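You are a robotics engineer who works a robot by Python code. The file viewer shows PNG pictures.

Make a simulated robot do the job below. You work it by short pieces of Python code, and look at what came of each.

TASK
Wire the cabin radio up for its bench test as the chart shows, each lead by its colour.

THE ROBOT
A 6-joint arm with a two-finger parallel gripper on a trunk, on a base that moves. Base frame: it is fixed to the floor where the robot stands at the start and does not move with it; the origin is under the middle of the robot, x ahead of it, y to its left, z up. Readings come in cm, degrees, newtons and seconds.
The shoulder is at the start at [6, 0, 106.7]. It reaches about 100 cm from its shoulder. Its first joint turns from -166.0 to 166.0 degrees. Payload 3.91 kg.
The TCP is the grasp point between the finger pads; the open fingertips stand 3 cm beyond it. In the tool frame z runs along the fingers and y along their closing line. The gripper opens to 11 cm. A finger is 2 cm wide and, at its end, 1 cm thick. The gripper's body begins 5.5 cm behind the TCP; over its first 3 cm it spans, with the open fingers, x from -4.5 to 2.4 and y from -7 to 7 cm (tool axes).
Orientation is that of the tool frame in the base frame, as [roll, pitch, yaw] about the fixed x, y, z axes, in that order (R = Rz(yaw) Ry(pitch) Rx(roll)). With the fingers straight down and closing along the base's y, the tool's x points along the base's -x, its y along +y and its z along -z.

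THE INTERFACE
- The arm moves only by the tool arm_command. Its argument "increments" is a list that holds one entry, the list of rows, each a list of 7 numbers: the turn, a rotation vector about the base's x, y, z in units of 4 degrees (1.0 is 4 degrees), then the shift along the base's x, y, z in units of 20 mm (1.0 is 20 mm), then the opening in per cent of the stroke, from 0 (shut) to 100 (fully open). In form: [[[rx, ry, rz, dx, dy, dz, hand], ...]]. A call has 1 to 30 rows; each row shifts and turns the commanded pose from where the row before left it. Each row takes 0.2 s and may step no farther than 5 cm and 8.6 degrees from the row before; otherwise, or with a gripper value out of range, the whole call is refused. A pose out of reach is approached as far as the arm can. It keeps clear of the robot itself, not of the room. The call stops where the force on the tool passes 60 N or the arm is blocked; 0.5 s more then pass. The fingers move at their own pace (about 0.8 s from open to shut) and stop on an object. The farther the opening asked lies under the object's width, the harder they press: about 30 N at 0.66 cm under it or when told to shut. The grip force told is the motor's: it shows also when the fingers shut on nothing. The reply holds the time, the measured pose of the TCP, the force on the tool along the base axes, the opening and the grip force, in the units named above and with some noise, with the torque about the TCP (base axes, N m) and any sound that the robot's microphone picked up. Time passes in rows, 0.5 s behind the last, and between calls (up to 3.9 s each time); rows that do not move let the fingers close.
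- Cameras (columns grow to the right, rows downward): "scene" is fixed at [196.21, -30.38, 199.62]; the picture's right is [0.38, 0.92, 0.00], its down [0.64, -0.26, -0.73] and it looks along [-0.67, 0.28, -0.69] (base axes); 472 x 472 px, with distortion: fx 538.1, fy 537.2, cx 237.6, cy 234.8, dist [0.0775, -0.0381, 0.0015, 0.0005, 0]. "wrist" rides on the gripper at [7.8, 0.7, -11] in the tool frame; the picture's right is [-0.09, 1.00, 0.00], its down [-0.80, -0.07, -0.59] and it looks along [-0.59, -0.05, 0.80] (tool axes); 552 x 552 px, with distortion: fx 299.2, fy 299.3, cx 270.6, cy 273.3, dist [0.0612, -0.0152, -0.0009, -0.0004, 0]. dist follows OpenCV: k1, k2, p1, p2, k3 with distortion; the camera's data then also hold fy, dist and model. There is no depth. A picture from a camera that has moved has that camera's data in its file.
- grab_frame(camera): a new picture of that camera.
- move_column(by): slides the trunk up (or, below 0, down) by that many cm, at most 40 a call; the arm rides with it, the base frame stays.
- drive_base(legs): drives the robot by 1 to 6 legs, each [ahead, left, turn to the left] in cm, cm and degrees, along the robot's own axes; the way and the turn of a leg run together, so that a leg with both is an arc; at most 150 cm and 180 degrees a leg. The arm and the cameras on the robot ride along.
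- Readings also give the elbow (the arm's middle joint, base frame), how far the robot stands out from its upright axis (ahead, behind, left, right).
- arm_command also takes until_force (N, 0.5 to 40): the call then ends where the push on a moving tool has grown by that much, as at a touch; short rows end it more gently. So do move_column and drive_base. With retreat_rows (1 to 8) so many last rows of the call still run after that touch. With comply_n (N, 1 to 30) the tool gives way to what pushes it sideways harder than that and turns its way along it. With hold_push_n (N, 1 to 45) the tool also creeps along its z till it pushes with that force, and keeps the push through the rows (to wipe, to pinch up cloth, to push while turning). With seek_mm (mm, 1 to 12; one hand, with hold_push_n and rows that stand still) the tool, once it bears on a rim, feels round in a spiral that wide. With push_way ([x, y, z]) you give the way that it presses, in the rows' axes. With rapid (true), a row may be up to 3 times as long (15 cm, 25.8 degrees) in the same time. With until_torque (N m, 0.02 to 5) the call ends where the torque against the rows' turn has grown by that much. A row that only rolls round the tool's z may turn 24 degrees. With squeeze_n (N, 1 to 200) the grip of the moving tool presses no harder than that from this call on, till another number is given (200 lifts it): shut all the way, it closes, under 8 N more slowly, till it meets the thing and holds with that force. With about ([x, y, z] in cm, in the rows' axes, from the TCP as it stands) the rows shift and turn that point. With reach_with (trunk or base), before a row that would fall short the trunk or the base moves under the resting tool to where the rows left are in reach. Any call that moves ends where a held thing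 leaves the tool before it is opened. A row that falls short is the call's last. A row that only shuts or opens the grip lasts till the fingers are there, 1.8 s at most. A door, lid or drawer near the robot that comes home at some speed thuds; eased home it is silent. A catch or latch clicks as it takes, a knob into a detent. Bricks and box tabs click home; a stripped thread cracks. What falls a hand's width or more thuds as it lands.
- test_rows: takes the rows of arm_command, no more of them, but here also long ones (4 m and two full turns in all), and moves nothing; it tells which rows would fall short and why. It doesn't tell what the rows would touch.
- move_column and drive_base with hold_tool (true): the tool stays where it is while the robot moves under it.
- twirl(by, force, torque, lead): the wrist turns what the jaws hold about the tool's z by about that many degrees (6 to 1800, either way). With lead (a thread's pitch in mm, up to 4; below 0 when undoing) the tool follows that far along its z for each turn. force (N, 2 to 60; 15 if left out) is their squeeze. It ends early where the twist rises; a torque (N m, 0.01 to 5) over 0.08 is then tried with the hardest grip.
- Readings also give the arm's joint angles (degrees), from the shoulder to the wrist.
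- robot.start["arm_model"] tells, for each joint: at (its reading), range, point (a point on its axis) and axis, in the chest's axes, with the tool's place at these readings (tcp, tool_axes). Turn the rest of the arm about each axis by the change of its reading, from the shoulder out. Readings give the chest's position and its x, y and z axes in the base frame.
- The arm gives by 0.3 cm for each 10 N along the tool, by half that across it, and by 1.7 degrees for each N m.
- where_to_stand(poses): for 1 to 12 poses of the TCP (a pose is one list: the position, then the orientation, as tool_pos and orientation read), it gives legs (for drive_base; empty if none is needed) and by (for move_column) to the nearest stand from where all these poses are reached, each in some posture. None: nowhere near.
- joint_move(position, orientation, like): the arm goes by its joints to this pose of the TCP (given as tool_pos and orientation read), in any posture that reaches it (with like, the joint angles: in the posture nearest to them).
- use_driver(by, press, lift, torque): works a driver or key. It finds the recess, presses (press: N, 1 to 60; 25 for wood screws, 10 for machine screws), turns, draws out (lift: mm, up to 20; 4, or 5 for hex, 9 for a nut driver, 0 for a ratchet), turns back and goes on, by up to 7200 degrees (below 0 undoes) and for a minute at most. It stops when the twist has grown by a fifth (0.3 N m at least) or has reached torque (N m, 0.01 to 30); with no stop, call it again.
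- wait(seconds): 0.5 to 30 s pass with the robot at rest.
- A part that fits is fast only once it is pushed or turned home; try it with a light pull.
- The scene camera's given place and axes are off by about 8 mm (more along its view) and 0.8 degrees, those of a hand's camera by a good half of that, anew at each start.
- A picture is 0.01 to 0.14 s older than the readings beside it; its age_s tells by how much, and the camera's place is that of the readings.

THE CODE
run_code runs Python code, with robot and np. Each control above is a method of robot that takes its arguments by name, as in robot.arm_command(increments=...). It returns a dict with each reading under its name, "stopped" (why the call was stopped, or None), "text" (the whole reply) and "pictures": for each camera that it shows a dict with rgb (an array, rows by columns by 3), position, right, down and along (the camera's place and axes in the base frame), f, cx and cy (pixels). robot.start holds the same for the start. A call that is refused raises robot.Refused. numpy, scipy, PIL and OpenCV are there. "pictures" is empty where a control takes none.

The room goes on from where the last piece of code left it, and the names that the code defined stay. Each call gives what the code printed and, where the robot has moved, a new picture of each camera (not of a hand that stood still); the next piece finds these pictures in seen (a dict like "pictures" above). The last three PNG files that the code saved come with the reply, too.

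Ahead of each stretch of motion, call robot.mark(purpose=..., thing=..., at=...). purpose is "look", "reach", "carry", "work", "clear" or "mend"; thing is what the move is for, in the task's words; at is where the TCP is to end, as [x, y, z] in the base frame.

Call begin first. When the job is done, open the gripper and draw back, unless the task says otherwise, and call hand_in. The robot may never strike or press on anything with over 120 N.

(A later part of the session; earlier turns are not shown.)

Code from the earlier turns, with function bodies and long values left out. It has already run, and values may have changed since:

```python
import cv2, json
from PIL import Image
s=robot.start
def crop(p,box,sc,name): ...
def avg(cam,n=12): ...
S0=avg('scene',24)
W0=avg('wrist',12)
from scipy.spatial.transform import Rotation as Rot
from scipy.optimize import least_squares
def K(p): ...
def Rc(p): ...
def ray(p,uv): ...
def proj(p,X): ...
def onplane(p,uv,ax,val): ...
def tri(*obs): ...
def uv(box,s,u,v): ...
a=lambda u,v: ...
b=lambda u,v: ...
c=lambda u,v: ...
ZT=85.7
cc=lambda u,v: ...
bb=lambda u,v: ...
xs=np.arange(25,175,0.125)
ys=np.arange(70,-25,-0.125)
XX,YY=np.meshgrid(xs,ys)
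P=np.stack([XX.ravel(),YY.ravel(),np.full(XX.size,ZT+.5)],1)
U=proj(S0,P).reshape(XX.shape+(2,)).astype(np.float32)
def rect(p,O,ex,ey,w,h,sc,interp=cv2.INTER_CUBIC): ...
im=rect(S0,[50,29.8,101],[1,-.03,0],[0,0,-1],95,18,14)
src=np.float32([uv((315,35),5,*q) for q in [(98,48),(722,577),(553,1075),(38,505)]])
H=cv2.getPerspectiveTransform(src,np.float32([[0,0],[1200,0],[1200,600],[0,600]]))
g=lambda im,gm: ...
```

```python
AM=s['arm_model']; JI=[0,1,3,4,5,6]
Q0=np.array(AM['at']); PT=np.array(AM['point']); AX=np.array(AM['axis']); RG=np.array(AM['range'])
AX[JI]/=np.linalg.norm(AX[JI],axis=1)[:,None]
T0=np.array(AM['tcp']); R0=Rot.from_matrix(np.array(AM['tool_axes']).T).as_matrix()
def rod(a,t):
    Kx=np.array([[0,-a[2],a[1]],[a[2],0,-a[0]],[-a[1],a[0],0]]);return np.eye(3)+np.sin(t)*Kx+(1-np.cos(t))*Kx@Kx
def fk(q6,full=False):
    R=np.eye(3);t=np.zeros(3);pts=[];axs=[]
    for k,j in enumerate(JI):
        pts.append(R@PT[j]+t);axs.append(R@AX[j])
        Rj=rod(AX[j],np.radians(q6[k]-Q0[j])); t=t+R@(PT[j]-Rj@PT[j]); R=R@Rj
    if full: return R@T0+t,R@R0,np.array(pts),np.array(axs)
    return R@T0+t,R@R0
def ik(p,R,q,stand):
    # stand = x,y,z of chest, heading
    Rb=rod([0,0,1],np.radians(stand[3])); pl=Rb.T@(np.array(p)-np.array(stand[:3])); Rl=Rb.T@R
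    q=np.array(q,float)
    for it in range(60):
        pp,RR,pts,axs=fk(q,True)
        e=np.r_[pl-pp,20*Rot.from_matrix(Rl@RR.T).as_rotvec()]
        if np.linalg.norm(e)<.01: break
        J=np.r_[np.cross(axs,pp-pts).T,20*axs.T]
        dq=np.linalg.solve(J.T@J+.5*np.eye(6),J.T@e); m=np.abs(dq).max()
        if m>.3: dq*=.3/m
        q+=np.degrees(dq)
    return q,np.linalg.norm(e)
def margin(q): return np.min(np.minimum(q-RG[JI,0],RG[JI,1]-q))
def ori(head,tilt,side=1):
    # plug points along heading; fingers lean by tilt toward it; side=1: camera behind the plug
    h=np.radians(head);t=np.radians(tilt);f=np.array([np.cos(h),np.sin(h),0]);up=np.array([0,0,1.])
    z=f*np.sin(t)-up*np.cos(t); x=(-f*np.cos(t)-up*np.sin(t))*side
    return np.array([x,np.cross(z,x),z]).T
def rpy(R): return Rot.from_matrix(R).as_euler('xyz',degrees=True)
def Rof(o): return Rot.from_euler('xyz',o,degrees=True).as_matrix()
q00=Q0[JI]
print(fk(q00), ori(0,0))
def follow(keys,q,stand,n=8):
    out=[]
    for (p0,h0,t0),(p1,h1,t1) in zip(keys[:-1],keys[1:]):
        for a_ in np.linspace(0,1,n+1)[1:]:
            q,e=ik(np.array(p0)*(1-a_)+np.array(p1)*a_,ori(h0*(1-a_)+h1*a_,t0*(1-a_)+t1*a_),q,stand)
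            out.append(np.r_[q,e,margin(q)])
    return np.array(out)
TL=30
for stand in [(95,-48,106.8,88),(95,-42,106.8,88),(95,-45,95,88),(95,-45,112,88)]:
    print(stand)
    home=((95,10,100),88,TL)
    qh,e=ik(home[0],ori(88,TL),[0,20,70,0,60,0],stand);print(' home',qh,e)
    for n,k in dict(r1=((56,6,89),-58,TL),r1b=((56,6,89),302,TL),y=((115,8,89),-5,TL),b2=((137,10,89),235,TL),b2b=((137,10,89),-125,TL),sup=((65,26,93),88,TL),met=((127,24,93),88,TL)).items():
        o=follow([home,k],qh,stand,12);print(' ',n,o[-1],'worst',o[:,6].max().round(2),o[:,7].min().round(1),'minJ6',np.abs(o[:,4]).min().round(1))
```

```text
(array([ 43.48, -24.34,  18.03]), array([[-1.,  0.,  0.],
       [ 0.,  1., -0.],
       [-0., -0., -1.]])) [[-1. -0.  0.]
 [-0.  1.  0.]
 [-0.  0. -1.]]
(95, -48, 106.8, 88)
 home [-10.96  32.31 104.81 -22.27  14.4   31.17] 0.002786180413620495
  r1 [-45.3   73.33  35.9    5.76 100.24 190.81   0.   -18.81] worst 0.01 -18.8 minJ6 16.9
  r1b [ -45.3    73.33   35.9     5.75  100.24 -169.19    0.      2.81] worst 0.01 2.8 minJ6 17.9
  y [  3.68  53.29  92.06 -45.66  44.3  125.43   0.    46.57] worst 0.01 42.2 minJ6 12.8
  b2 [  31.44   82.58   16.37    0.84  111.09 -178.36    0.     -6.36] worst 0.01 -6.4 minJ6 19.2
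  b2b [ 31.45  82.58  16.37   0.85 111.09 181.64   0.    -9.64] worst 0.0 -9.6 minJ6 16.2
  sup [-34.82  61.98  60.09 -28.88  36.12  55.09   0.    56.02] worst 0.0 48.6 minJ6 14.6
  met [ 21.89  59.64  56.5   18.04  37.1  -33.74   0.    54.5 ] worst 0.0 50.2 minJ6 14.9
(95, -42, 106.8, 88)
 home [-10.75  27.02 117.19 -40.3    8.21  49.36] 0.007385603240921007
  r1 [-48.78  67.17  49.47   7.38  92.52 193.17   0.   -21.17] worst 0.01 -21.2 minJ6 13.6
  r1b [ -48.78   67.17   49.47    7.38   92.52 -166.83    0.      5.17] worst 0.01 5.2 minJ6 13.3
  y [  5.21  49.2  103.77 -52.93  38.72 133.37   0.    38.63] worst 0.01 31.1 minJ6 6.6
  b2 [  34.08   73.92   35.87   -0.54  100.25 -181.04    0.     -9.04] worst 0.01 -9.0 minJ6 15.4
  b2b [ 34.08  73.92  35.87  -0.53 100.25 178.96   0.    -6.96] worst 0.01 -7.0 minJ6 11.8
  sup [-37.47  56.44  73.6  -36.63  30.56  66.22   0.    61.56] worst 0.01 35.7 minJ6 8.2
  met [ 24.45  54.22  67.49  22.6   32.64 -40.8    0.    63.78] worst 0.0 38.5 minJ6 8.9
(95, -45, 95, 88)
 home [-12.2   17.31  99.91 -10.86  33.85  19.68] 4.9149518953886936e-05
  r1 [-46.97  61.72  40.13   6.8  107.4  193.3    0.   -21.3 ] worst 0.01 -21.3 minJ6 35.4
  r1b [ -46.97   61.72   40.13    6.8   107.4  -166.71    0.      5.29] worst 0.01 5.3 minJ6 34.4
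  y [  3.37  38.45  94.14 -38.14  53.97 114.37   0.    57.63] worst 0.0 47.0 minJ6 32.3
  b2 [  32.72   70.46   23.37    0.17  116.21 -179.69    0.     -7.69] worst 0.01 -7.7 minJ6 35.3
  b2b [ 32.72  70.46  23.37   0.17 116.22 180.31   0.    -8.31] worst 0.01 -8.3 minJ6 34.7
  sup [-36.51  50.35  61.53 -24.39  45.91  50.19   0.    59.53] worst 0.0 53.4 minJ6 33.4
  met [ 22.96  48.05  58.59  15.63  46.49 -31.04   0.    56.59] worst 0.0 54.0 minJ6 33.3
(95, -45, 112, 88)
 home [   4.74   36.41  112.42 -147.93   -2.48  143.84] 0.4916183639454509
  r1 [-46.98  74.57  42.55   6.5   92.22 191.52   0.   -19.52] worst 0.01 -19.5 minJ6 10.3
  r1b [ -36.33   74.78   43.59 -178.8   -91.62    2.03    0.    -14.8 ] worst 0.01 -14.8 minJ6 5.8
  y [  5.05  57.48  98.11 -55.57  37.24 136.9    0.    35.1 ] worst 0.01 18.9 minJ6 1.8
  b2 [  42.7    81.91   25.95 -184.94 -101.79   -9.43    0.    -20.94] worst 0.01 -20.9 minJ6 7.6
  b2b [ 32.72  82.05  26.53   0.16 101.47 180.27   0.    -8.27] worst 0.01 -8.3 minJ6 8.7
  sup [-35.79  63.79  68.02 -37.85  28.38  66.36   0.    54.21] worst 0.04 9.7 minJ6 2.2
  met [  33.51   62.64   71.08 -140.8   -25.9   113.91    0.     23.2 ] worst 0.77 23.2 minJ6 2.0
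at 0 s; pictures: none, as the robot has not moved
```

```python
def evalstand(stand,tasks,TL=30):
    home=((stand[0],10,100),88,TL)
    qh,e=ik(home[0],ori(88,TL),[-10,20,90,-10,30,20],stand)
    res=[]
    for k in tasks:
        o=follow([home,(k[0],k[1],TL)],qh,stand,6); res.append(o)
    o=np.vstack(res)
    return o[:,6].max().round(2),o[:,7].min().round(1),np.abs(o[:,4]).min().round(1),o[:,2].min().round(1),[r[-1,:6].round().astype(int).tolist() for r in res]
tA=[((55.5,7.5,89),-58),((59,9.5,89),-58),((65,26,93),88),((83.3,26,93),88),((114,11.7,89),-5),((77.8,26,93),88)]
tB=[((114,7.6,89),-5),((127,24,93),88),((134.5,13.5,89),235),((138,11,89),235),((112.3,25,93),88),((94.3,25,93),88)]
for z in (106.8,100):
  for y in (-44,-50):
    for x in (62,70,78):
        print('A',x,y,z,evalstand((x,y,z,88),tA))
    for x in (116,124,132):
        print('B',x,y-2,z,evalstand((x,y-2,z,88),tB))
```

```text
A 62 -44 106.8 (np.float64(0.01), np.float64(1.4), np.float64(7.4), np.float64(61.1), [[-21, 56, 79, -7, 75, 171], [-17, 57, 77, -9, 75, 167], [-6, 50, 83, -10, 17, 15], [13, 53, 71, 14, 27, -24], [33, 66, 61, -39, 44, 86], [7, 52, 76, 9, 23, -15]])
A 70 -44 106.8 (np.float64(0.01), np.float64(-4.0), np.float64(8.0), np.float64(72.5), [[-29, 58, 74, -3, 78, 176], [-25, 58, 72, -5, 79, 173], [-14, 51, 85, -25, 17, 36], [5, 51, 77, 6, 22, -10], [27, 61, 73, -43, 42, 98], [-1, 50, 81, -2, 19, 3]])
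A 78 -44 106.8 (np.float64(0.01), np.float64(-9.2), np.float64(8.7), np.float64(65.9), [[-35, 60, 66, 1, 83, 181], [-32, 61, 66, -1, 83, 178], [-22, 52, 83, -33, 20, 51], [-4, 50, 82, -6, 18, 9], [20, 57, 82, -47, 41, 109], [-9, 50, 84, -16, 17, 24]])
B 116 -46 106.8 (np.float64(0.01), np.float64(5.6), np.float64(12.5), np.float64(51.9), [[-22, 52, 94, -34, 53, 141], [2, 51, 79, 3, 20, -5], [14, 66, 52, 9, 91, -163], [17, 65, 54, 8, 90, -166], [-13, 51, 82, -21, 18, 31], [-29, 55, 75, -33, 26, 56]])
B 124 -46 106.8 (np.float64(0.01), np.float64(10.8), np.float64(12.5), np.float64(57.6), [[-31, 54, 88, -29, 59, 144], [-6, 50, 83, -10, 17, 15], [7, 63, 58, 13, 87, -158], [11, 62, 61, 11, 85, -161], [-20, 53, 81, -30, 20, 46], [-36, 59, 67, -33, 33, 60]])
B 132 -46 106.8 (np.float64(0.01), np.float64(16.3), np.float64(12.3), np.float64(56.6), [[-38, 57, 81, -24, 66, 146], [-14, 51, 85, -25, 17, 36], [0, 62, 61, 16, 84, -152], [3, 60, 65, 15, 82, -156], [-28, 55, 77, -33, 25, 55], [-42, 64, 57, -31, 41, 62]])
A 62 -50 106.8 (np.float64(0.01), np.float64(3.7), np.float64(14.3), np.float64(47.3), [[-19, 61, 67, -7, 82, 168], [-16, 62, 64, -9, 83, 165], [-6, 56, 70, -7, 25, 11], [11, 59, 59, 11, 33, -19], [30, 72, 47, -34, 52, 82], [6, 57, 64, 7, 29, -11]])
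A 70 -50 106.8 (np.float64(0.01), np.float64(-1.6), np.float64(14.5), np.float64(59.4), [[-26, 63, 61, -4, 85, 174], [-23, 64, 59, -6, 86, 171], [-13, 56, 71, -16, 25, 26], [4, 57, 65, 4, 28, -7], [24, 66, 60, -38, 49, 93], [-1, 56, 68, -1, 26, 2]])
A 78 -50 106.8 (np.float64(0.01), np.float64(-6.8), np.float64(14.7), np.float64(52.5), [[-33, 66, 53, -1, 90, 179], [-29, 67, 53, -2, 91, 176], [-20, 57, 69, -22, 27, 38], [-4, 56, 69, -4, 25, 7], [18, 62, 70, -41, 48, 103], [-9, 56, 71, -11, 24, 17]])
B 116 -52 106.8 (np.float64(0.01), np.float64(8.2), np.float64(18.6), np.float64(35.4), [[-20, 56, 82, -32, 59, 135], [2, 56, 67, 2, 27, -3], [13, 73, 35, 10, 100, -160], [16, 72, 39, 9, 98, -164], [-12, 57, 68, -14, 26, 23], [-27, 61, 61, -25, 33, 45]])
B 124 -52 106.8 (np.float64(0.01), np.float64(13.3), np.float64(18.6), np.float64(42.2), [[-28, 58, 77, -28, 64, 138], [-6, 56, 70, -7, 25, 11], [6, 70, 42, 13, 95, -155], [9, 68, 47, 12, 93, -159], [-19, 58, 67, -20, 28, 35], [-33, 65, 53, -26, 39, 50]])
B 132 -52 106.8 (np.float64(0.01), np.float64(18.7), np.float64(18.6), np.float64(40.8), [[-35, 61, 69, -25, 71, 141], [-13, 56, 71, -16, 25, 26], [0, 68, 46, 16, 92, -150], [3, 66, 51, 15, 90, -153], [-26, 60, 63, -24, 32, 44], [-39, 70, 41, -25, 47, 53]])
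A 62 -44 100 (np.float64(0.01), np.float64(2.2), np.float64(21.6), np.float64(59.7), [[-21, 49, 78, -6, 82, 170], [-17, 50, 76, -8, 83, 166], [-6, 44, 81, -7, 26, 12], [13, 47, 70, 11, 34, -21], [33, 60, 60, -35, 50, 81], [7, 46, 74, 7, 31, -12]])
A 70 -44 100 (np.float64(0.01), np.float64(-3.6), np.float64(22.1), np.float64(71.6), [[-29, 51, 73, -3, 86, 176], [-25, 52, 72, -5, 86, 172], [-14, 44, 82, -16, 26, 27], [5, 45, 76, 5, 29, -8], [27, 55, 72, -38, 47, 91], [-1, 44, 79, -1, 27, 2]])
A 78 -44 100 (np.float64(0.01), np.float64(-9.3), np.float64(22.4), np.float64(65.0), [[-35, 54, 65, 1, 90, 181], [-32, 55, 65, -1, 90, 178], [-22, 46, 80, -23, 28, 40], [-4, 44, 80, -4, 26, 7], [20, 51, 81, -41, 47, 101], [-10, 44, 81, -11, 26, 18]])
B 116 -46 100 (np.float64(0.01), np.float64(6.4), np.float64(24.6), np.float64(51.0), [[-23, 44, 93, -31, 61, 135], [2, 45, 77, 2, 28, -4], [14, 60, 51, 10, 97, -162], [17, 59, 54, 8, 96, -166], [-13, 45, 79, -14, 27, 24], [-30, 50, 73, -26, 34, 48]])
B 124 -46 100 (np.float64(0.01), np.float64(12.1), np.float64(24.4), np.float64(56.8), [[-31, 47, 87, -27, 67, 139], [-6, 44, 81, -7, 26, 12], [7, 57, 57, 13, 93, -156], [11, 56, 60, 11, 92, -160], [-21, 46, 78, -21, 29, 37], [-36, 54, 65, -27, 40, 54]])
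B 132 -46 100 (np.float64(0.01), np.float64(18.0), np.float64(24.4), np.float64(54.0), [[-38, 50, 80, -23, 73, 143], [-14, 44, 82, -16, 26, 27], [0, 56, 60, 16, 90, -150], [3, 54, 64, 14, 89, -154], [-28, 49, 74, -26, 33, 47], [-42, 59, 54, -27, 47, 57]])
A 62 -50 100 (np.float64(0.01), np.float64(4.6), np.float64(25.8), np.float64(45.9), [[-19, 55, 66, -7, 88, 167], [-16, 57, 63, -9, 89, 164], [-6, 50, 68, -5, 32, 10], [11, 54, 58, 9, 39, -17], [30, 66, 46, -32, 58, 78], [6, 52, 62, 5, 36, -10]])
A 70 -50 100 (np.float64(0.01), np.float64(-1.2), np.float64(25.9), np.float64(58.5), [[-26, 57, 60, -4, 92, 173], [-23, 58, 59, -6, 93, 170], [-13, 50, 68, -12, 32, 22], [4, 51, 64, 4, 35, -6], [24, 61, 59, -35, 54, 88], [-1, 50, 66, -1, 33, 2]])
A 78 -50 100 (np.float64(0.01), np.float64(-6.7), np.float64(26.2), np.float64(51.6), [[-33, 61, 53, -1, 97, 179], [-29, 61, 52, -2, 97, 175], [-21, 52, 66, -18, 35, 33], [-4, 50, 67, -3, 33, 6], [18, 56, 68, -37, 53, 97], [-9, 50, 68, -8, 32, 15]])
B 116 -52 100 (np.float64(0.01), np.float64(9.2), np.float64(28.9), np.float64(34.3), [[-21, 50, 81, -30, 65, 130], [2, 51, 65, 2, 34, -3], [13, 68, 34, 10, 106, -159], [16, 67, 38, 9, 104, -163], [-12, 51, 66, -11, 33, 19], [-27, 56, 59, -21, 40, 40]])
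B 124 -52 100 (np.float64(0.01), np.float64(14.0), np.float64(29.0), np.float64(41.2), [[-28, 52, 76, -27, 71, 134], [-6, 50, 68, -5, 32, 10], [6, 65, 41, 13, 101, -154], [9, 63, 46, 12, 99, -157], [-19, 53, 65, -16, 35, 30], [-33, 60, 50, -22, 46, 46]])
B 132 -52 100 (np.float64(0.01), np.float64(17.2), np.float64(28.9), np.float64(38.1), [[-35, 55, 68, -24, 77, 138], [-13, 50, 68, -12, 32, 22], [0, 63, 45, 16, 98, -148], [3, 60, 50, 15, 96, -152], [-26, 55, 60, -20, 39, 39], [-39, 66, 38, -23, 54, 49]])
at 0 s; pictures: none, as the robot has not moved
```

```python
def show(r):
    print({k:r.get(k) for k in ['stopped','clock','tool_pos','orientation','contact_force','ft_torque','finger_gap','grip_force','joint angles','robot x, y, heading','chest position']})
    t=r['text']; 
    for l in t.split('\n'):
        if not any(l.startswith(k) for k in ['clock','tool_pos','orientation','contact_force','ft_torque','finger_gap','grip_force','joint angles','robot x','chest','elbow','trunk travel','stands out']): print('  >',l)
th=np.radians(88); d=rod([0,0,1],-th/2)@np.array([52.3,-48,0])/(np.sin(th/2)/(th/2)); print(d)
robot.mark(purpose='reach',thing='red lead',at=[78,-5,124.6])
r=robot.drive_base(legs=[[float(d[0]),float(d[1]),88]]); show(r)
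```

```text
[  4.73 -78.33   0.  ]
{'stopped': None, 'clock': 4.1, 'tool_pos': [78.3, -5.35, 124.62], 'orientation': [179.9, 0.0, -92.8], 'contact_force': [-0.3, 0.3, -0.9], 'ft_torque': [0.0, 0.0, -0.03], 'finger_gap': 11.04, 'grip_force': 0.2, 'joint angles': [24.6, 17.5, 0.0, 71.0, 0.0, 91.6, -24.6], 'robot x, y, heading': [51.74, -48.02, 87.2], 'chest position': [51.88, -47.65, 106.73]}
  > cut short: leg 1
at 4 s; pictures: scene, wrist
```

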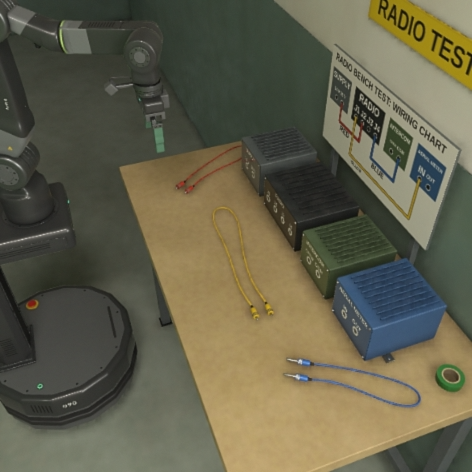

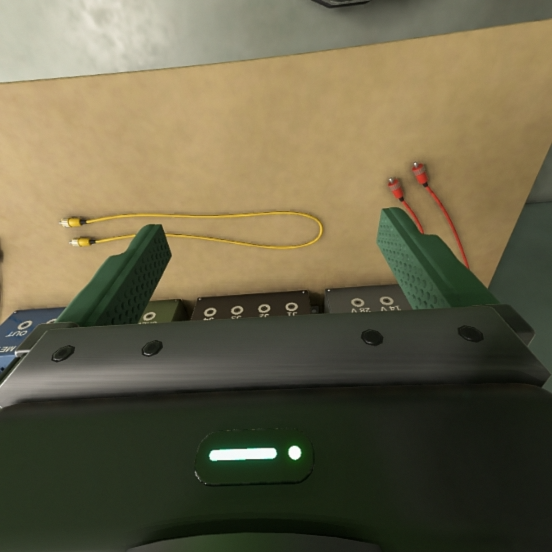

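```python
W1=avg('wrist',12); S1=avg('scene',12)
print({k:v for k,v in W1.items() if k!='rgb'})
crop(W1,(375,150,445,220),12,'a.png')
Image.fromarray(W1['rgb'][280:340,130:420][::-1,::-1]).resize((290*5,60*5),Image.BICUBIC).save('b.png')
crop(W1,(50,200,120,260),12,'c.png')
```

```text
{'position': array([ 77.23, -13.13, 135.48]), 'right': array([-0.99,  0.14,  0.  ]), 'down': array([0.11, 0.8 , 0.59]), 'along': array([ 0.08,  0.59, -0.81]), 'f': 299.2, 'cx': 270.6, 'cy': 273.3, 'fy': 299.3, 'dist': array([ 0.06, -0.02, -0.  , -0.  ,  0.  ]), 'model': 'radial', 'age_s': 0.035}
at 4 s; pictures: a.png, b.png, c.png
```

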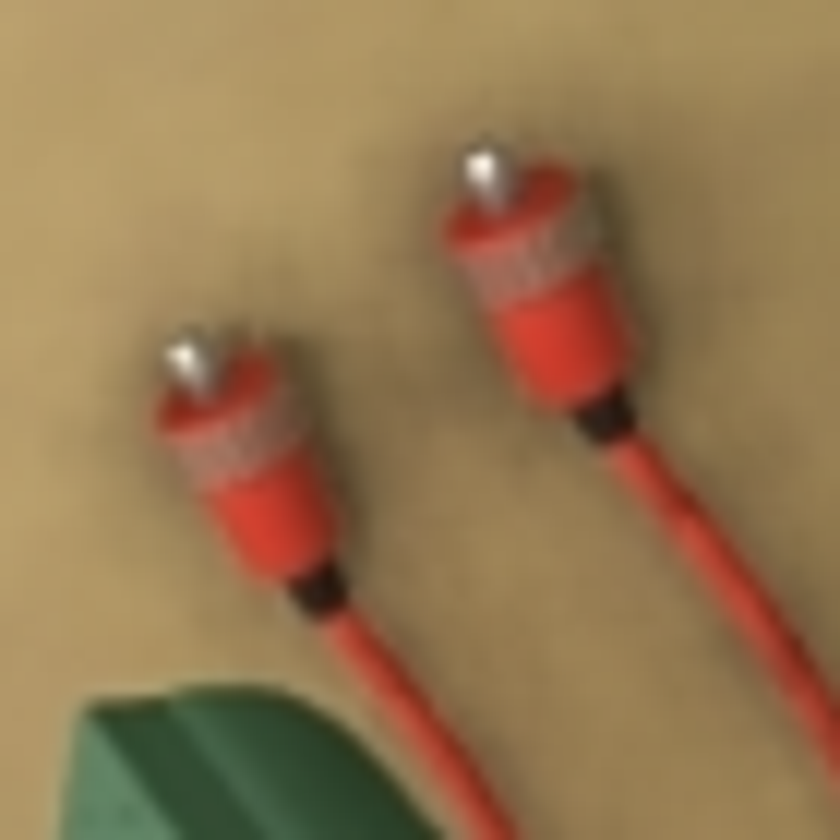

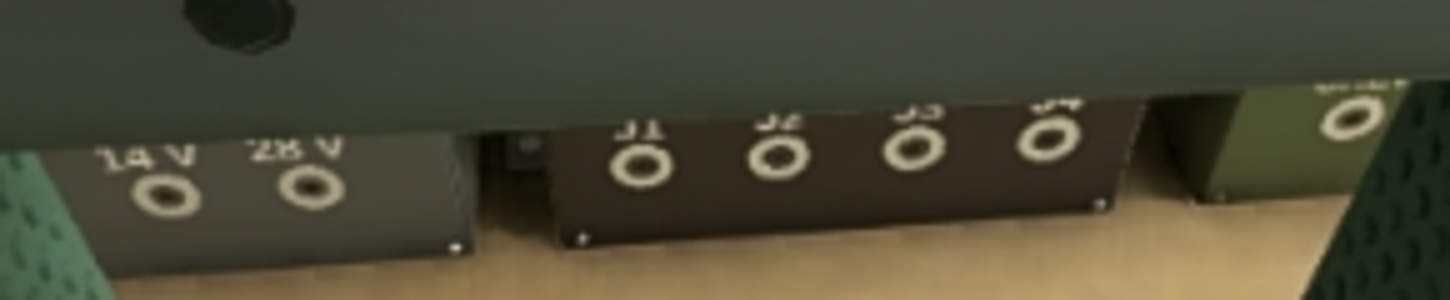

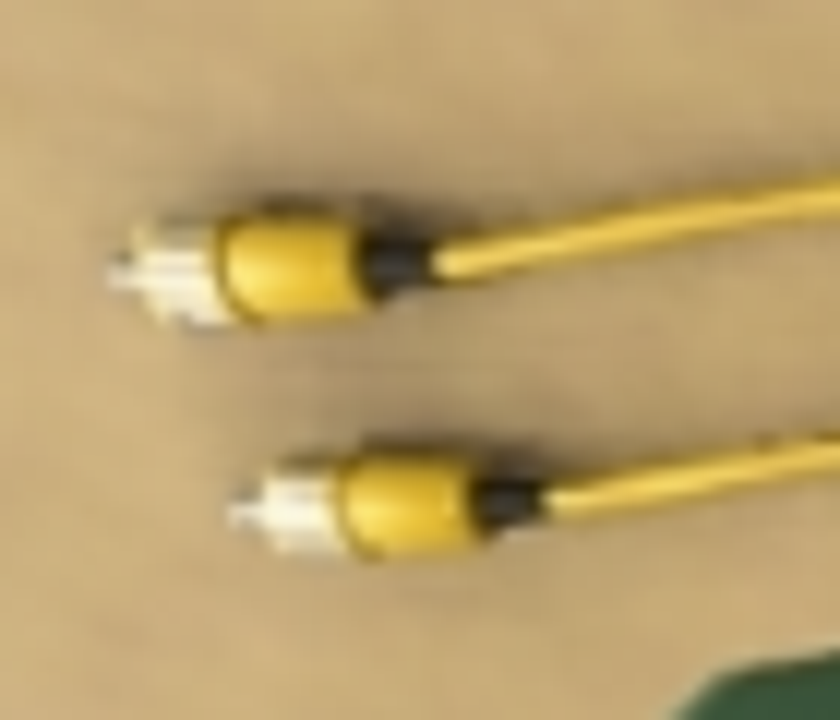

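```python
print(robot.grab_frame(camera='wrist')['taken'], robot.grab_frame(camera='wrist')['text'])
print(np.array(W1['right']).tolist(),W1['position'].tolist())
Rt=Rof(r['orientation']); pt=np.array(r['tool_pos'])
np.set_printoptions(precision=4); print(Rt.T@(W1['position']-pt), Rt.T@Rc(W1)); 
Rt0=Rof(s['orientation']); print(Rt0.T@(W0['position']-s['tool_pos']), Rt0.T@Rc(W0));np.set_printoptions(precision=2)
for x in (1,-1):
  for y in (5.52,-5.52): print(x,y,proj(W1,pt+Rt@np.array([x,y,3])))
crop(g(W1['rgb'],.7),(130,210,190,280),12,'a.png'); crop(g(W1['rgb'],.7),(365,195,425,265),12,'b.png')
```

```text
taken
[-0.9905, 0.138, 0.0017] [77.23, -13.13, 135.48]
[  7.823    0.7076 -10.8588] [[-0.0894 -0.8022 -0.5903]
 [ 0.9961 -0.0721 -0.053 ]
 [ 0.     -0.5927  0.8055]]
[  7.7809   0.65   -10.9636] [[-0.0877 -0.8022 -0.5906]
 [ 0.9961 -0.0708 -0.0519]
 [-0.0002 -0.5928  0.8053]]
1 5.52 [[379.95 210.75]]
1 -5.52 [[161.76 228.64]]
-1 5.52 [[375.01 245.51]]
-1 -5.52 [[172.96 260.87]]
at 4 s; pictures: a.png, b.png
```

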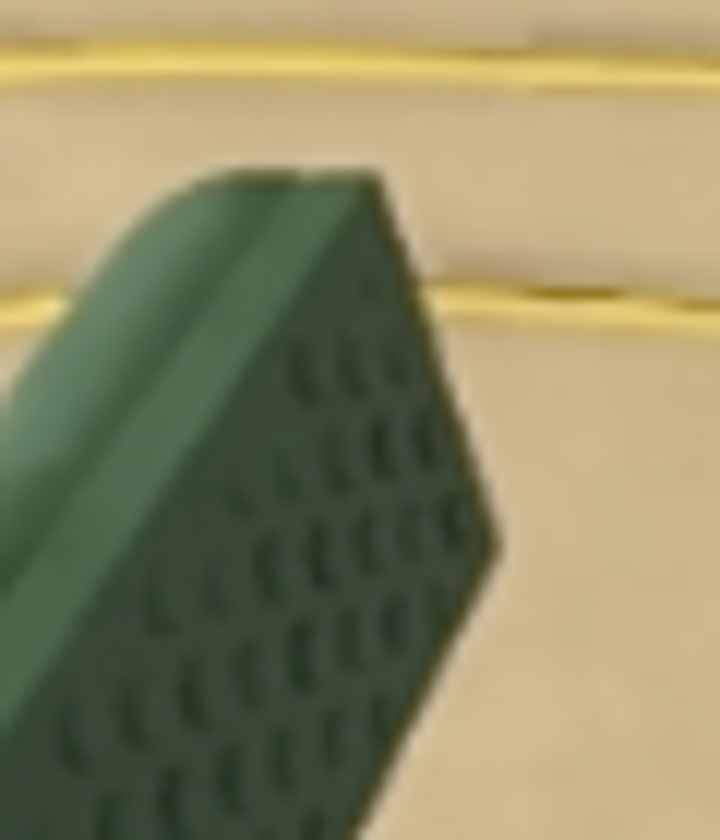

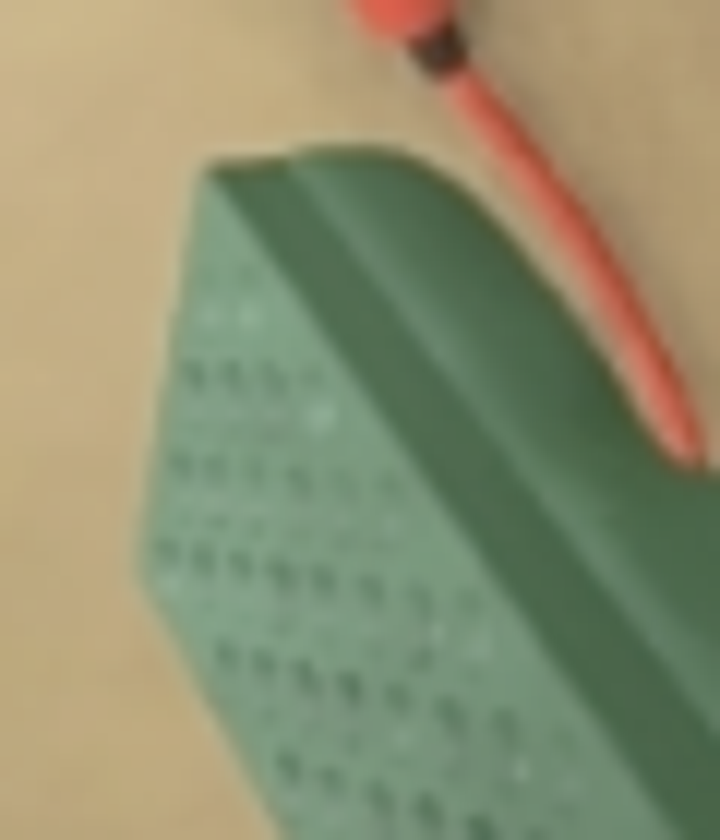

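```python
CAMP=np.array([7.8,0.68,-10.95]); CAMR=Rot.from_matrix(np.array([[-0.0885,-0.8022,-0.5905],[0.9961,-0.0714,-0.0524],[0,-0.5927,0.8054]])).as_matrix()
VIEWS={'S':S0,'W0':W0,'W1':W1}
OBS=[]; FOBS=[]
def fix(p,x=None):
    x=XC if x is None else x
    e=x[6:12] if p['f']>400 else x[:6]
    R=Rot.from_matrix(Rc(p)).as_matrix(); R2=R@Rot.from_rotvec(np.radians(e[3:6])).as_matrix()
    q=dict(p); q['position']=np.array(p['position'])+R@e[:3]; q['right'],q['down'],q['along']=R2.T
    return q
TOOLCAM=dict(W1); TOOLCAM['position']=CAMP; TOOLCAM['right'],TOOLCAM['down'],TOOLCAM['along']=CAMR.T
def toolpose(p):
    R=Rot.from_matrix(Rc(p)).as_matrix()@CAMR.T; return np.array(p['position'])-R@CAMP,R
XC=np.zeros(12); PTS={}
def ba(verbose=True):
    global XC,PTS
    names=sorted({o[1] for o in OBS if sum(1 for k in OBS if k[1]==o[1])>1})
    X0=[tri(*[(fix(VIEWS[o[0]]),o[2]) for o in OBS if o[1]==n])[0] for n in names]
    ob=[o for o in OBS if o[1] in names]
    def res(x):
        V={k:fix(v,x) for k,v in VIEWS.items()}; P=x[12:].reshape(-1,3); out=[]
        for o in ob: out.append((proj(V[o[0]],P[names.index(o[1])])[0]-o[2])/(o[3] if len(o)>3 else .5))
        tc=fix(TOOLCAM,x)
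        for X,u in FOBS: out.append((proj(tc,X)[0]-u)/1.0)
        out+= [x[:3]/.3,x[3:6]/.35,x[6:9]/.7,x[9:12]/.6]
        return np.concatenate(out)
    so=least_squares(res,np.r_[XC,np.ravel(X0)],loss='soft_l1',f_scale=2); XC=so.x[:12]; PTS=dict(zip(names,so.x[12:].reshape(-1,3)))
    rr=res(so.x); sd=np.sqrt(np.diag(np.linalg.inv(so.jac.T@so.jac)))
    if verbose:
        print('wrist',XC[:6],'sd',sd[:6],'\nscene',XC[6:])
        for i,n in enumerate(names): print(n,PTS[n],'sd',sd[12+3*i:15+3*i],' '.join(f"{o[0]}{rr[2*k:2*k+2].round(1)}" for k,o in enumerate(ob) if o[1]==n))
        print('fingers',rr[2*len(ob):-12].round(1))
FOBS+=[((1,-5.52,3),(161.0,223.8)),((-1,-5.52,3),(171.2,255.0)),((1,5.52,3),(381.6,208.1)),((-1,5.52,3),(376.0,242.5))]
a1=lambda u,v:uv((375,150),12,u,v); c1=lambda u,v:uv((50,200),12,u,v); b1=lambda u,v:(420-u/5-.5,340-v/5-.5); yb=lambda u,v:uv((235,290),10,u,v)
OBS+=[('W0','corner',a(68,128)),('S','corner',c(74,217)),
('W0','r1b',b(570,220)),('S','r1b',c(603,328)),('W1','r1b',a1(617,440)),
('W0','r2b',b(635,460)),('S','r2b',c(674,366)),('W1','r2b',a1(332,612)),
('W0','r1t',b(180,432)),('S','r1t',c(530,388),.8),('W1','r1t',a1(478,158),.8),
('W0','r2t',b(260,660)),('S','r2t',c(603,423),.8),('W1','r2t',a1(180,348),.8),
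('S','y1b',yb(165,155)),('W1','y1b',c1(432,262)),('S','y2b',yb(305,120)),('W1','y2b',c1(542,503)),
('W1','s14',b1(166,196)),('S','s14',bb(99,234),.8),('W1','s28',b1(312,188)),('S','s28',bb(127,271),.8),
('W1','J1',b1(642,166)),('S','J1',bb(195,375)),('W1','J2',b1(779,157)),('S','J2',bb(226,423)),('W1','J3',b1(914,148)),('S','J3',bb(259,473)),('W1','J4',b1(1049,139)),('S','J4',bb(293,525)),
('W1','crew',b1(1352,118)),('S','crew',bb(378,652)),('W0','J2',a(596,962),.8),('W0','J3',a(555,1019),.8)]
ba()
```

```text
wrist [ 0.03  0.2   0.2   0.31  0.03 -0.74] sd [0.05 0.06 0.07 0.19 0.14 0.19] 
scene [-0.17  0.26 -0.22 -0.03 -0.2   0.24]
J1 [78.57 27.86 90.88] sd [0.15 0.24 0.33] W1[0.  0.1] S[-0.1  0.1]
J2 [84.06 27.72 90.88] sd [0.15 0.2  0.3 ] W1[0.3 0.3] S[ 0.2 -0.1] W0[-0.6  0.1]
J3 [89.56 27.52 90.87] sd [0.16 0.21 0.3 ] W1[0.  0.2] S[ 0.  -0.1] W0[-0.3 -0.1]
J4 [95.07 27.29 90.89] sd [0.18 0.24 0.29] W1[0.  0.1] S[-0.1  0.1]
corner [ 36.58 -10.71  85.55] sd [0.1 0.1 0.4] W0[0.1 0. ] S[-0.3  0.2]
crew [107.5   26.89  90.91] sd [0.21 0.26 0.27] W1[0.1 0.4] S[-0.4  0.5]
r1b [54.53  8.05 86.54] sd [0.07 0.07 0.27] W0[0.1 0.1] S[0.2 0.3] W1[ 0.2 -0.1]
r1t [57.02  3.91 86.5 ] sd [0.08 0.09 0.27] W0[ 0.3 -0. ] S[-0.1 -0.1] W1[-0.3 -0.5]
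r2b [57.98 10.04 86.5 ] sd [0.07 0.08 0.27] W0[ 0.1 -0. ] S[ 0.2 -0.2] W1[-0.1 -0.2]
r2t [60.52  5.92 86.54] sd [0.08 0.1  0.28] W0[ 0.2 -0. ] S[-0.3  0. ] W1[-0.2 -0.2]
s14 [59.99 28.66 90.65] sd [0.23 0.39 0.5 ] W1[-0.1 -0.4] S[ 0.5 -1.1]
s28 [65.6  28.34 90.79] sd [0.18 0.34 0.44] W1[0. 0.] S[-0.   0.1]
y1b [112.98   7.12  86.59] sd [0.23 0.24 0.25] S[-0.1  0.1] W1[0.  0.1]
y2b [113.32  11.13  86.6 ] sd [0.23 0.24 0.25] S[ 0.2 -0.2] W1[-0.  -0.2]
fingers [-0.1 -0.9  0.6  1.  -0.4 -0.4 -0.2  0.7]
at 4 s; pictures: none, as the robot has not moved
```

```python
from scipy.interpolate import PchipInterpolator
LAST=r
def cur():
    p=robot.grab_frame(camera='wrist')['pictures']['wrist']; return toolpose(p)
def htof(R,href):
    f=-R[:,0]+R[:,2]; h=np.degrees(np.arctan2(-R[0,1],R[1,1])); h+=360*round((href-h)/360)
    fv=np.array([np.cos(np.radians(h)),np.sin(np.radians(h)),0]); return h,np.degrees(np.arctan2(R[:,2]@fv,-R[2,2]))
def stand(): 
    return (*LAST['chest position'],LAST['robot x, y, heading'][2])
def plan(wps,href,op0,vmax=3.2,wmax=7.0,start=None,minrows=3,opfrac=(0,.7)):
    # wps: (pos,head,tilt,open%) ; smooth path from the present pose
    p0,R0_=cur() if start is None else start
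    h0,t0=htof(R0_,href)
    A=np.array([[*p0,h0,t0]]+[[*w[0],w[1],w[2]] for w in wps],float)
    seg=np.maximum(np.linalg.norm(np.diff(A[:,:3],axis=0),axis=1)/vmax,np.linalg.norm(np.diff(A[:,3:],axis=0),axis=1)/wmax)+1e-3
    sp=PchipInterpolator(np.r_[0,np.cumsum(seg)],A) ; u=np.linspace(0,seg.sum(),400); B=sp(u)
    ds=np.maximum(np.linalg.norm(np.diff(B[:,:3],axis=0),axis=1)/vmax,np.linalg.norm(np.diff(B[:,3:],axis=0),axis=1)/wmax); L=np.r_[0,np.cumsum(ds)]
    n=max(minrows,int(np.ceil(L[-1]+1.6)))
    w=np.ones(n); 
    if n>=5: w[0]=w[-1]=.4; w[1]=w[-2]=.8
    elif n>=3: w[0]=w[-1]=.6
    cs=np.cumsum(w)/w.sum(); Bk=sp(np.interp(cs*L[-1],L,u))
    Rerr=R0_@ori(h0,t0).T; ev=Rot.from_matrix(Rerr).as_rotvec()
    rows=[];pp,Rp=p0,R0_;poses=[]
    for k,b_ in enumerate(Bk):
        Rk=Rot.from_rotvec(ev*(1-cs[k])).as_matrix()@ori(b_[3],b_[4])
        fo=np.clip(((k+1)/n-opfrac[0])/(opfrac[1]-opfrac[0]),0,1)
        rows.append([*(Rot.from_matrix(Rk@Rp.T).as_rotvec(degrees=True)/4),*((b_[:3]-pp)/2),op0+(wps[-1][3]-op0)*fo]); pp,Rp=b_[:3],Rk; poses.append((pp,Rp))
    return [[float(v) for v in rw] for rw in rows],poses
def check(poses,st=None,q=None):
    q=np.array(LAST['joint angles'])[JI] if q is None else q; o=[]
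    for p_,R_ in poses:
        q,e=ik(p_,R_,q,stand() if st is None else st); o.append(np.r_[q,e,margin(q)])
    o=np.array(o); print('rows',len(poses),'end q',o[-1,:6].round(),'err',o[:,6].max().round(2),'margin',o[:,7].min().round(1),'minJ6',np.abs(o[:,4]).min().round(1),'maxstep',np.abs(np.diff(o[:,:6],axis=0)).max().round(1) if len(o)>1 else 0)
    return q
def go(rows,**kw):
    global LAST
    for i in range(0,len(rows),30):
        LAST=robot.arm_command(increments=[rows[i:i+30]],**kw)
        if LAST['stopped']: break
    show(LAST); p_,R_=cur(); print('cam-derived',p_,np.round(htof(R_,88),2)); return LAST
def fv(h): return np.array([np.cos(np.radians(h)),np.sin(np.radians(h)),0])
UP=np.array([0,0,1.])
def grasp_tcp(G,h): return np.array(G)-1.07*fv(h)+2.35*UP
h=-58.3; G=PTS['r2t']-3.0*fv(h); G[2]=86.5; Tg=grasp_tcp(G,h); pre=Tg-5*ori(h,30)[:,2]; print(Tg,pre)
robot.mark(purpose='reach',thing='red lead, first plug',at=Tg.round(1).tolist())
LAST=robot.move_column(by=-8); show(LAST)
rows,poses=plan([(pre+[1,-2,8],h+35,24,29),(pre,h,30,29)],88,100); check(poses)
print(robot.test_rows(increments=[rows])['text'])
```

```text
[58.38  9.39 88.85] [57.07 11.51 93.18]
{'stopped': None, 'clock': 5.6, 'tool_pos': [78.24, -5.46, 116.78], 'orientation': [-180.0, 0.1, -92.8], 'contact_force': [-1.1, -0.6, 0.2], 'ft_torque': [-0.01, -0.01, -0.03], 'finger_gap': 11.04, 'grip_force': 0.1, 'joint angles': [24.6, 17.5, 0.0, 70.9, 0.0, 91.6, -24.6], 'robot x, y, heading': [51.71, -48.03, 87.2], 'chest position': [51.82, -47.74, 98.72]}
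rows 23 end q [ -9.  52.  63. -12.  93. 157.] err 0.01 margin 15.0 minJ6 71.0 maxstep 10.5
every row is in reach
at 6 s; pictures: scene, wrist
```

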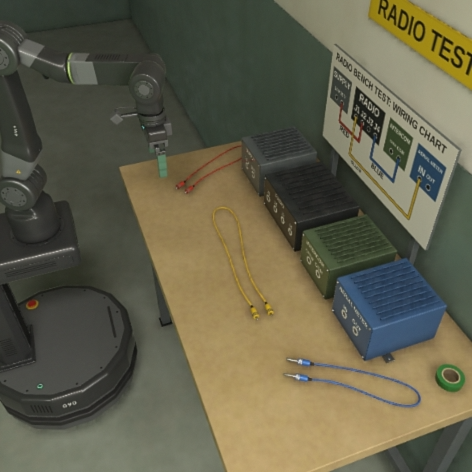

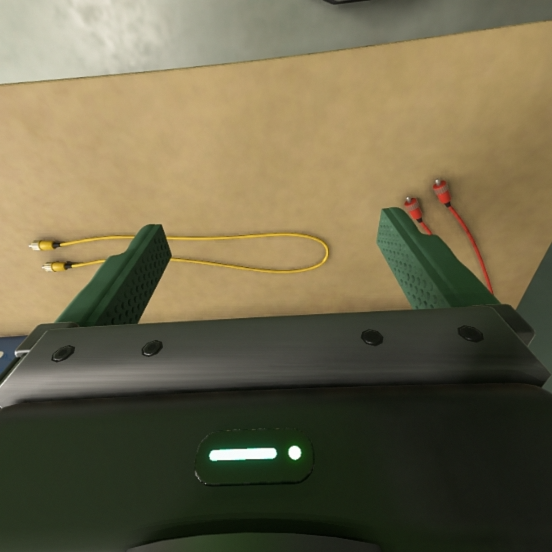

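```python
W2=avg('wrist',8); VIEWS['W2']=W2
go(rows)
W3=avg('wrist',8); VIEWS['W3']=W3
crop(W2,(390,165,460,235),12,'a.png')
crop(W3,(200,130,380,310),6,'b.png')
```

```text
{'stopped': None, 'clock': 11.2, 'tool_pos': [57.04, 11.29, 93.14], 'orientation': [179.8, 30.0, 121.9], 'contact_force': [0.2, -0.2, 0.4], 'ft_torque': [0.01, 0.0, 0.02], 'finger_gap': 3.23, 'grip_force': 0.1, 'joint angles': [-9.1, 50.9, 0.0, 64.5, -12.6, 91.8, 157.1], 'robot x, y, heading': [51.71, -48.03, 87.2], 'chest position': [51.76, -47.71, 98.68]}
  > joints allow a turn about the tool's z of: [10.0, -330.0]
cam-derived [57.06 11.35 92.97] [-57.93  29.95]
at 11 s; pictures: scene, wrist, a.png, b.png
```

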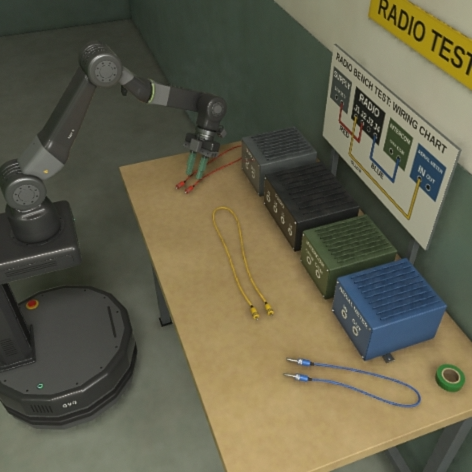

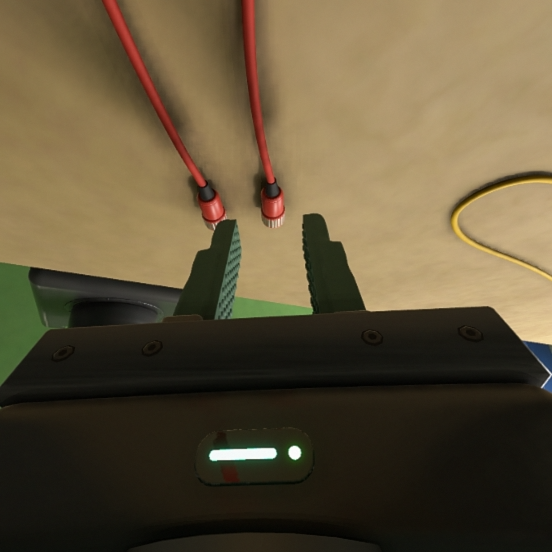

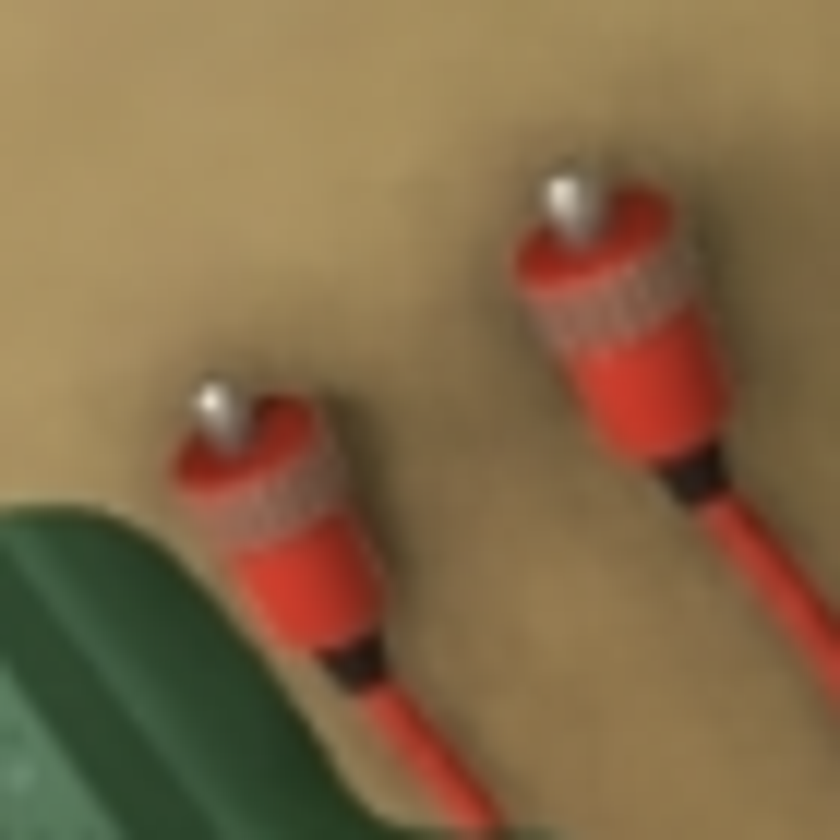

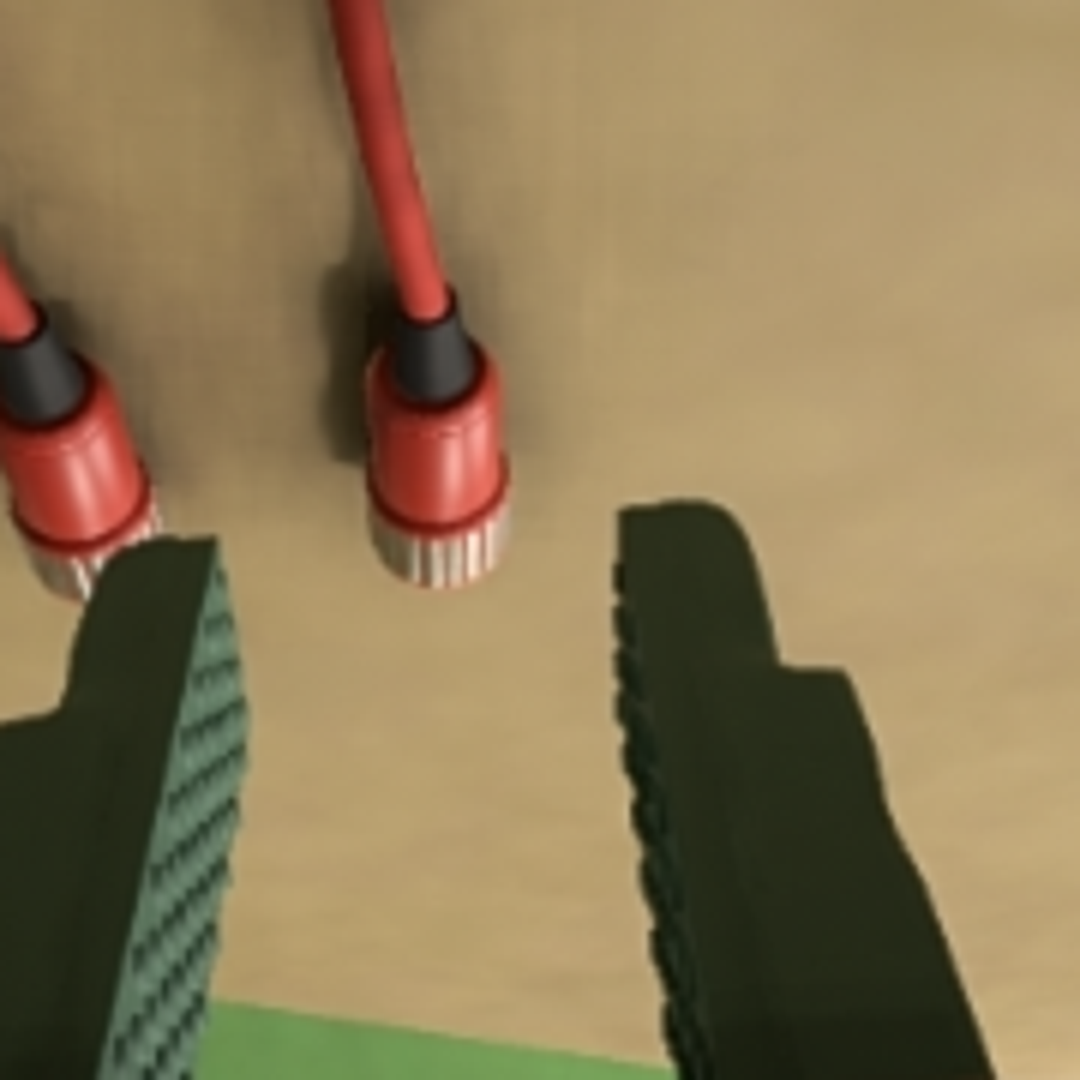

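```python
a2=lambda u,v:uv((390,165),12,u,v); b3=lambda u,v:uv((200,130),6,u,v)
OBS+=[('W2','r1b',a2(708,495)),('W2','r2b',a2(368,686)),('W2','r1t',a2(560,186),.8),('W2','r2t',a2(208,393),.8),('W3','r2b',b3(426,304)),('W3','r1b',b3(16,322),.8)]
FOBS+=[((1,-1.615,3),b3(216,536)),((1,1.615,3),b3(620,510))]
ba()
def circ(C,ax,r_,n=40):
    ax=np.array(ax,float); e1=np.cross(ax,[0.01,0.02,1]); e1/=np.linalg.norm(e1); e2=np.cross(ax,e1); t=np.linspace(0,2*np.pi,n)
    return np.array(C)+r_*(np.cos(t)[:,None]*e1+np.sin(t)[:,None]*e2)
def overlay(p,curves,center,half,sc,name=None,gam=1):
    q=fix(p); c_=proj(q,center)[0] if len(center)==3 else center
    box=(int(c_[0]-half),int(c_[1]-half),int(c_[0]-half)+2*half,int(c_[1]-half)+2*half)
    im=np.array(Image.fromarray(g(p['rgb'],gam)).crop(box).resize((2*half*sc,2*half*sc),Image.BICUBIC))
    for cv_ in curves:
        U=(proj(q,cv_)+.5-box[:2])*sc-.5
        cv2.polylines(im,[(U*16).round().astype(np.int32)],False,(0,255,255),1,cv2.LINE_AA,4)
    if name: Image.fromarray(im).save(name); print(name,box,sc)
    return im
def plugcurves(F,ax,M): return [circ(np.array(F)+np.array(ax)*s_,ax,r_) for s_,r_ in M]
RED=[(1.1,.25),(0,.3),(0,.98),(-1.05,.98),(-2.55,.82),(-2.8,.55),(-3.8,.32)]
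ax=PTS['r2t']-PTS['r2b']; print(np.linalg.norm(ax)); ax/=np.linalg.norm(ax); F=PTS['r2b']+3.8*ax; print(ax,F)
ims=[overlay(v,plugcurves(F,ax,RED),F-1.5*ax,hf,sc_) for v,hf,sc_ in [(W3,40,8),(W0,20,16),(W2,20,16)]]
Image.fromarray(np.hstack(ims)).save('a.png')
```

```text
wrist [-0.02  0.14  0.18  0.14  0.18 -0.76] sd [0.04 0.05 0.07 0.16 0.11 0.16] 
scene [-0.19  0.19 -0.12  0.02 -0.19  0.15]
J1 [78.48 27.87 91.08] sd [0.13 0.22 0.26] W1[0.  0.1] S[-0.1  0.2]
J2 [83.96 27.73 91.11] sd [0.13 0.18 0.21] W1[0.2 0.6] S[ 0.2 -0.2] W0[-1.  -0.2]
J3 [89.46 27.54 91.11] sd [0.14 0.19 0.21] W1[-0.1  0.6] S[-0.  -0.2] W0[-0.7 -0.5]
J4 [94.95 27.32 91.06] sd [0.14 0.22 0.24] W1[0.  0.1] S[-0.1  0.2]
corner [ 36.65 -10.74  85.76] sd [0.08 0.1  0.3 ] W0[0.2 0. ] S[-0.5  0.3]
crew [107.36  26.95  91.07] sd [0.17 0.24 0.24] W1[0.1 0.5] S[-0.4  0.5]
r1b [54.56  8.08 86.76] sd [0.04 0.05 0.07] W0[0.6 0.7] S[0.4 0.4] W1[-0.3  0.4] W2[-0.5 -0.7] W3[-1.   0.1]
r1t [57.01  3.96 86.72] sd [0.06 0.07 0.16] W0[0.9 0.1] S[-0.  -0.2] W1[-0.2 -0.1] W2[-0.3 -1.4]
r2b [58.   10.06 86.77] sd [0.04 0.05 0.07] W0[0.6 0.7] S[ 0.3 -0.3] W1[-0.3  0.4] W2[ 0.1 -1.4] W3[-0.1 -0.1]
r2t [60.5   5.95 86.77] sd [0.06 0.08 0.17] W0[0.6 0. ] S[-0.3 -0. ] W1[-0.1  0. ] W2[-0.2 -0.8]
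s14 [59.93 28.65 90.86] sd [0.22 0.38 0.44] W1[-0.1 -0.3] S[ 0.5 -1. ]
s28 [65.53 28.33 91.  ] sd [0.17 0.33 0.38] W1[0. 0.] S[-0.1  0.1]
y1b [112.83   7.22  86.71] sd [0.17 0.22 0.22] S[-0.1  0.1] W1[0.  0.1]
y2b [113.17  11.22  86.72] sd [0.17 0.23 0.22] S[ 0.2 -0.2] W1[-0.  -0.2]
fingers [ 0.2 -0.6  0.9  1.2 -0.2  0.1 -0.2  1.   2.  -0.4 -1.4 -0.4]
4.813726805210625
[ 0.52 -0.85  0.  ] [59.97  6.82 86.77]
at 11 s; pictures: a.png
```

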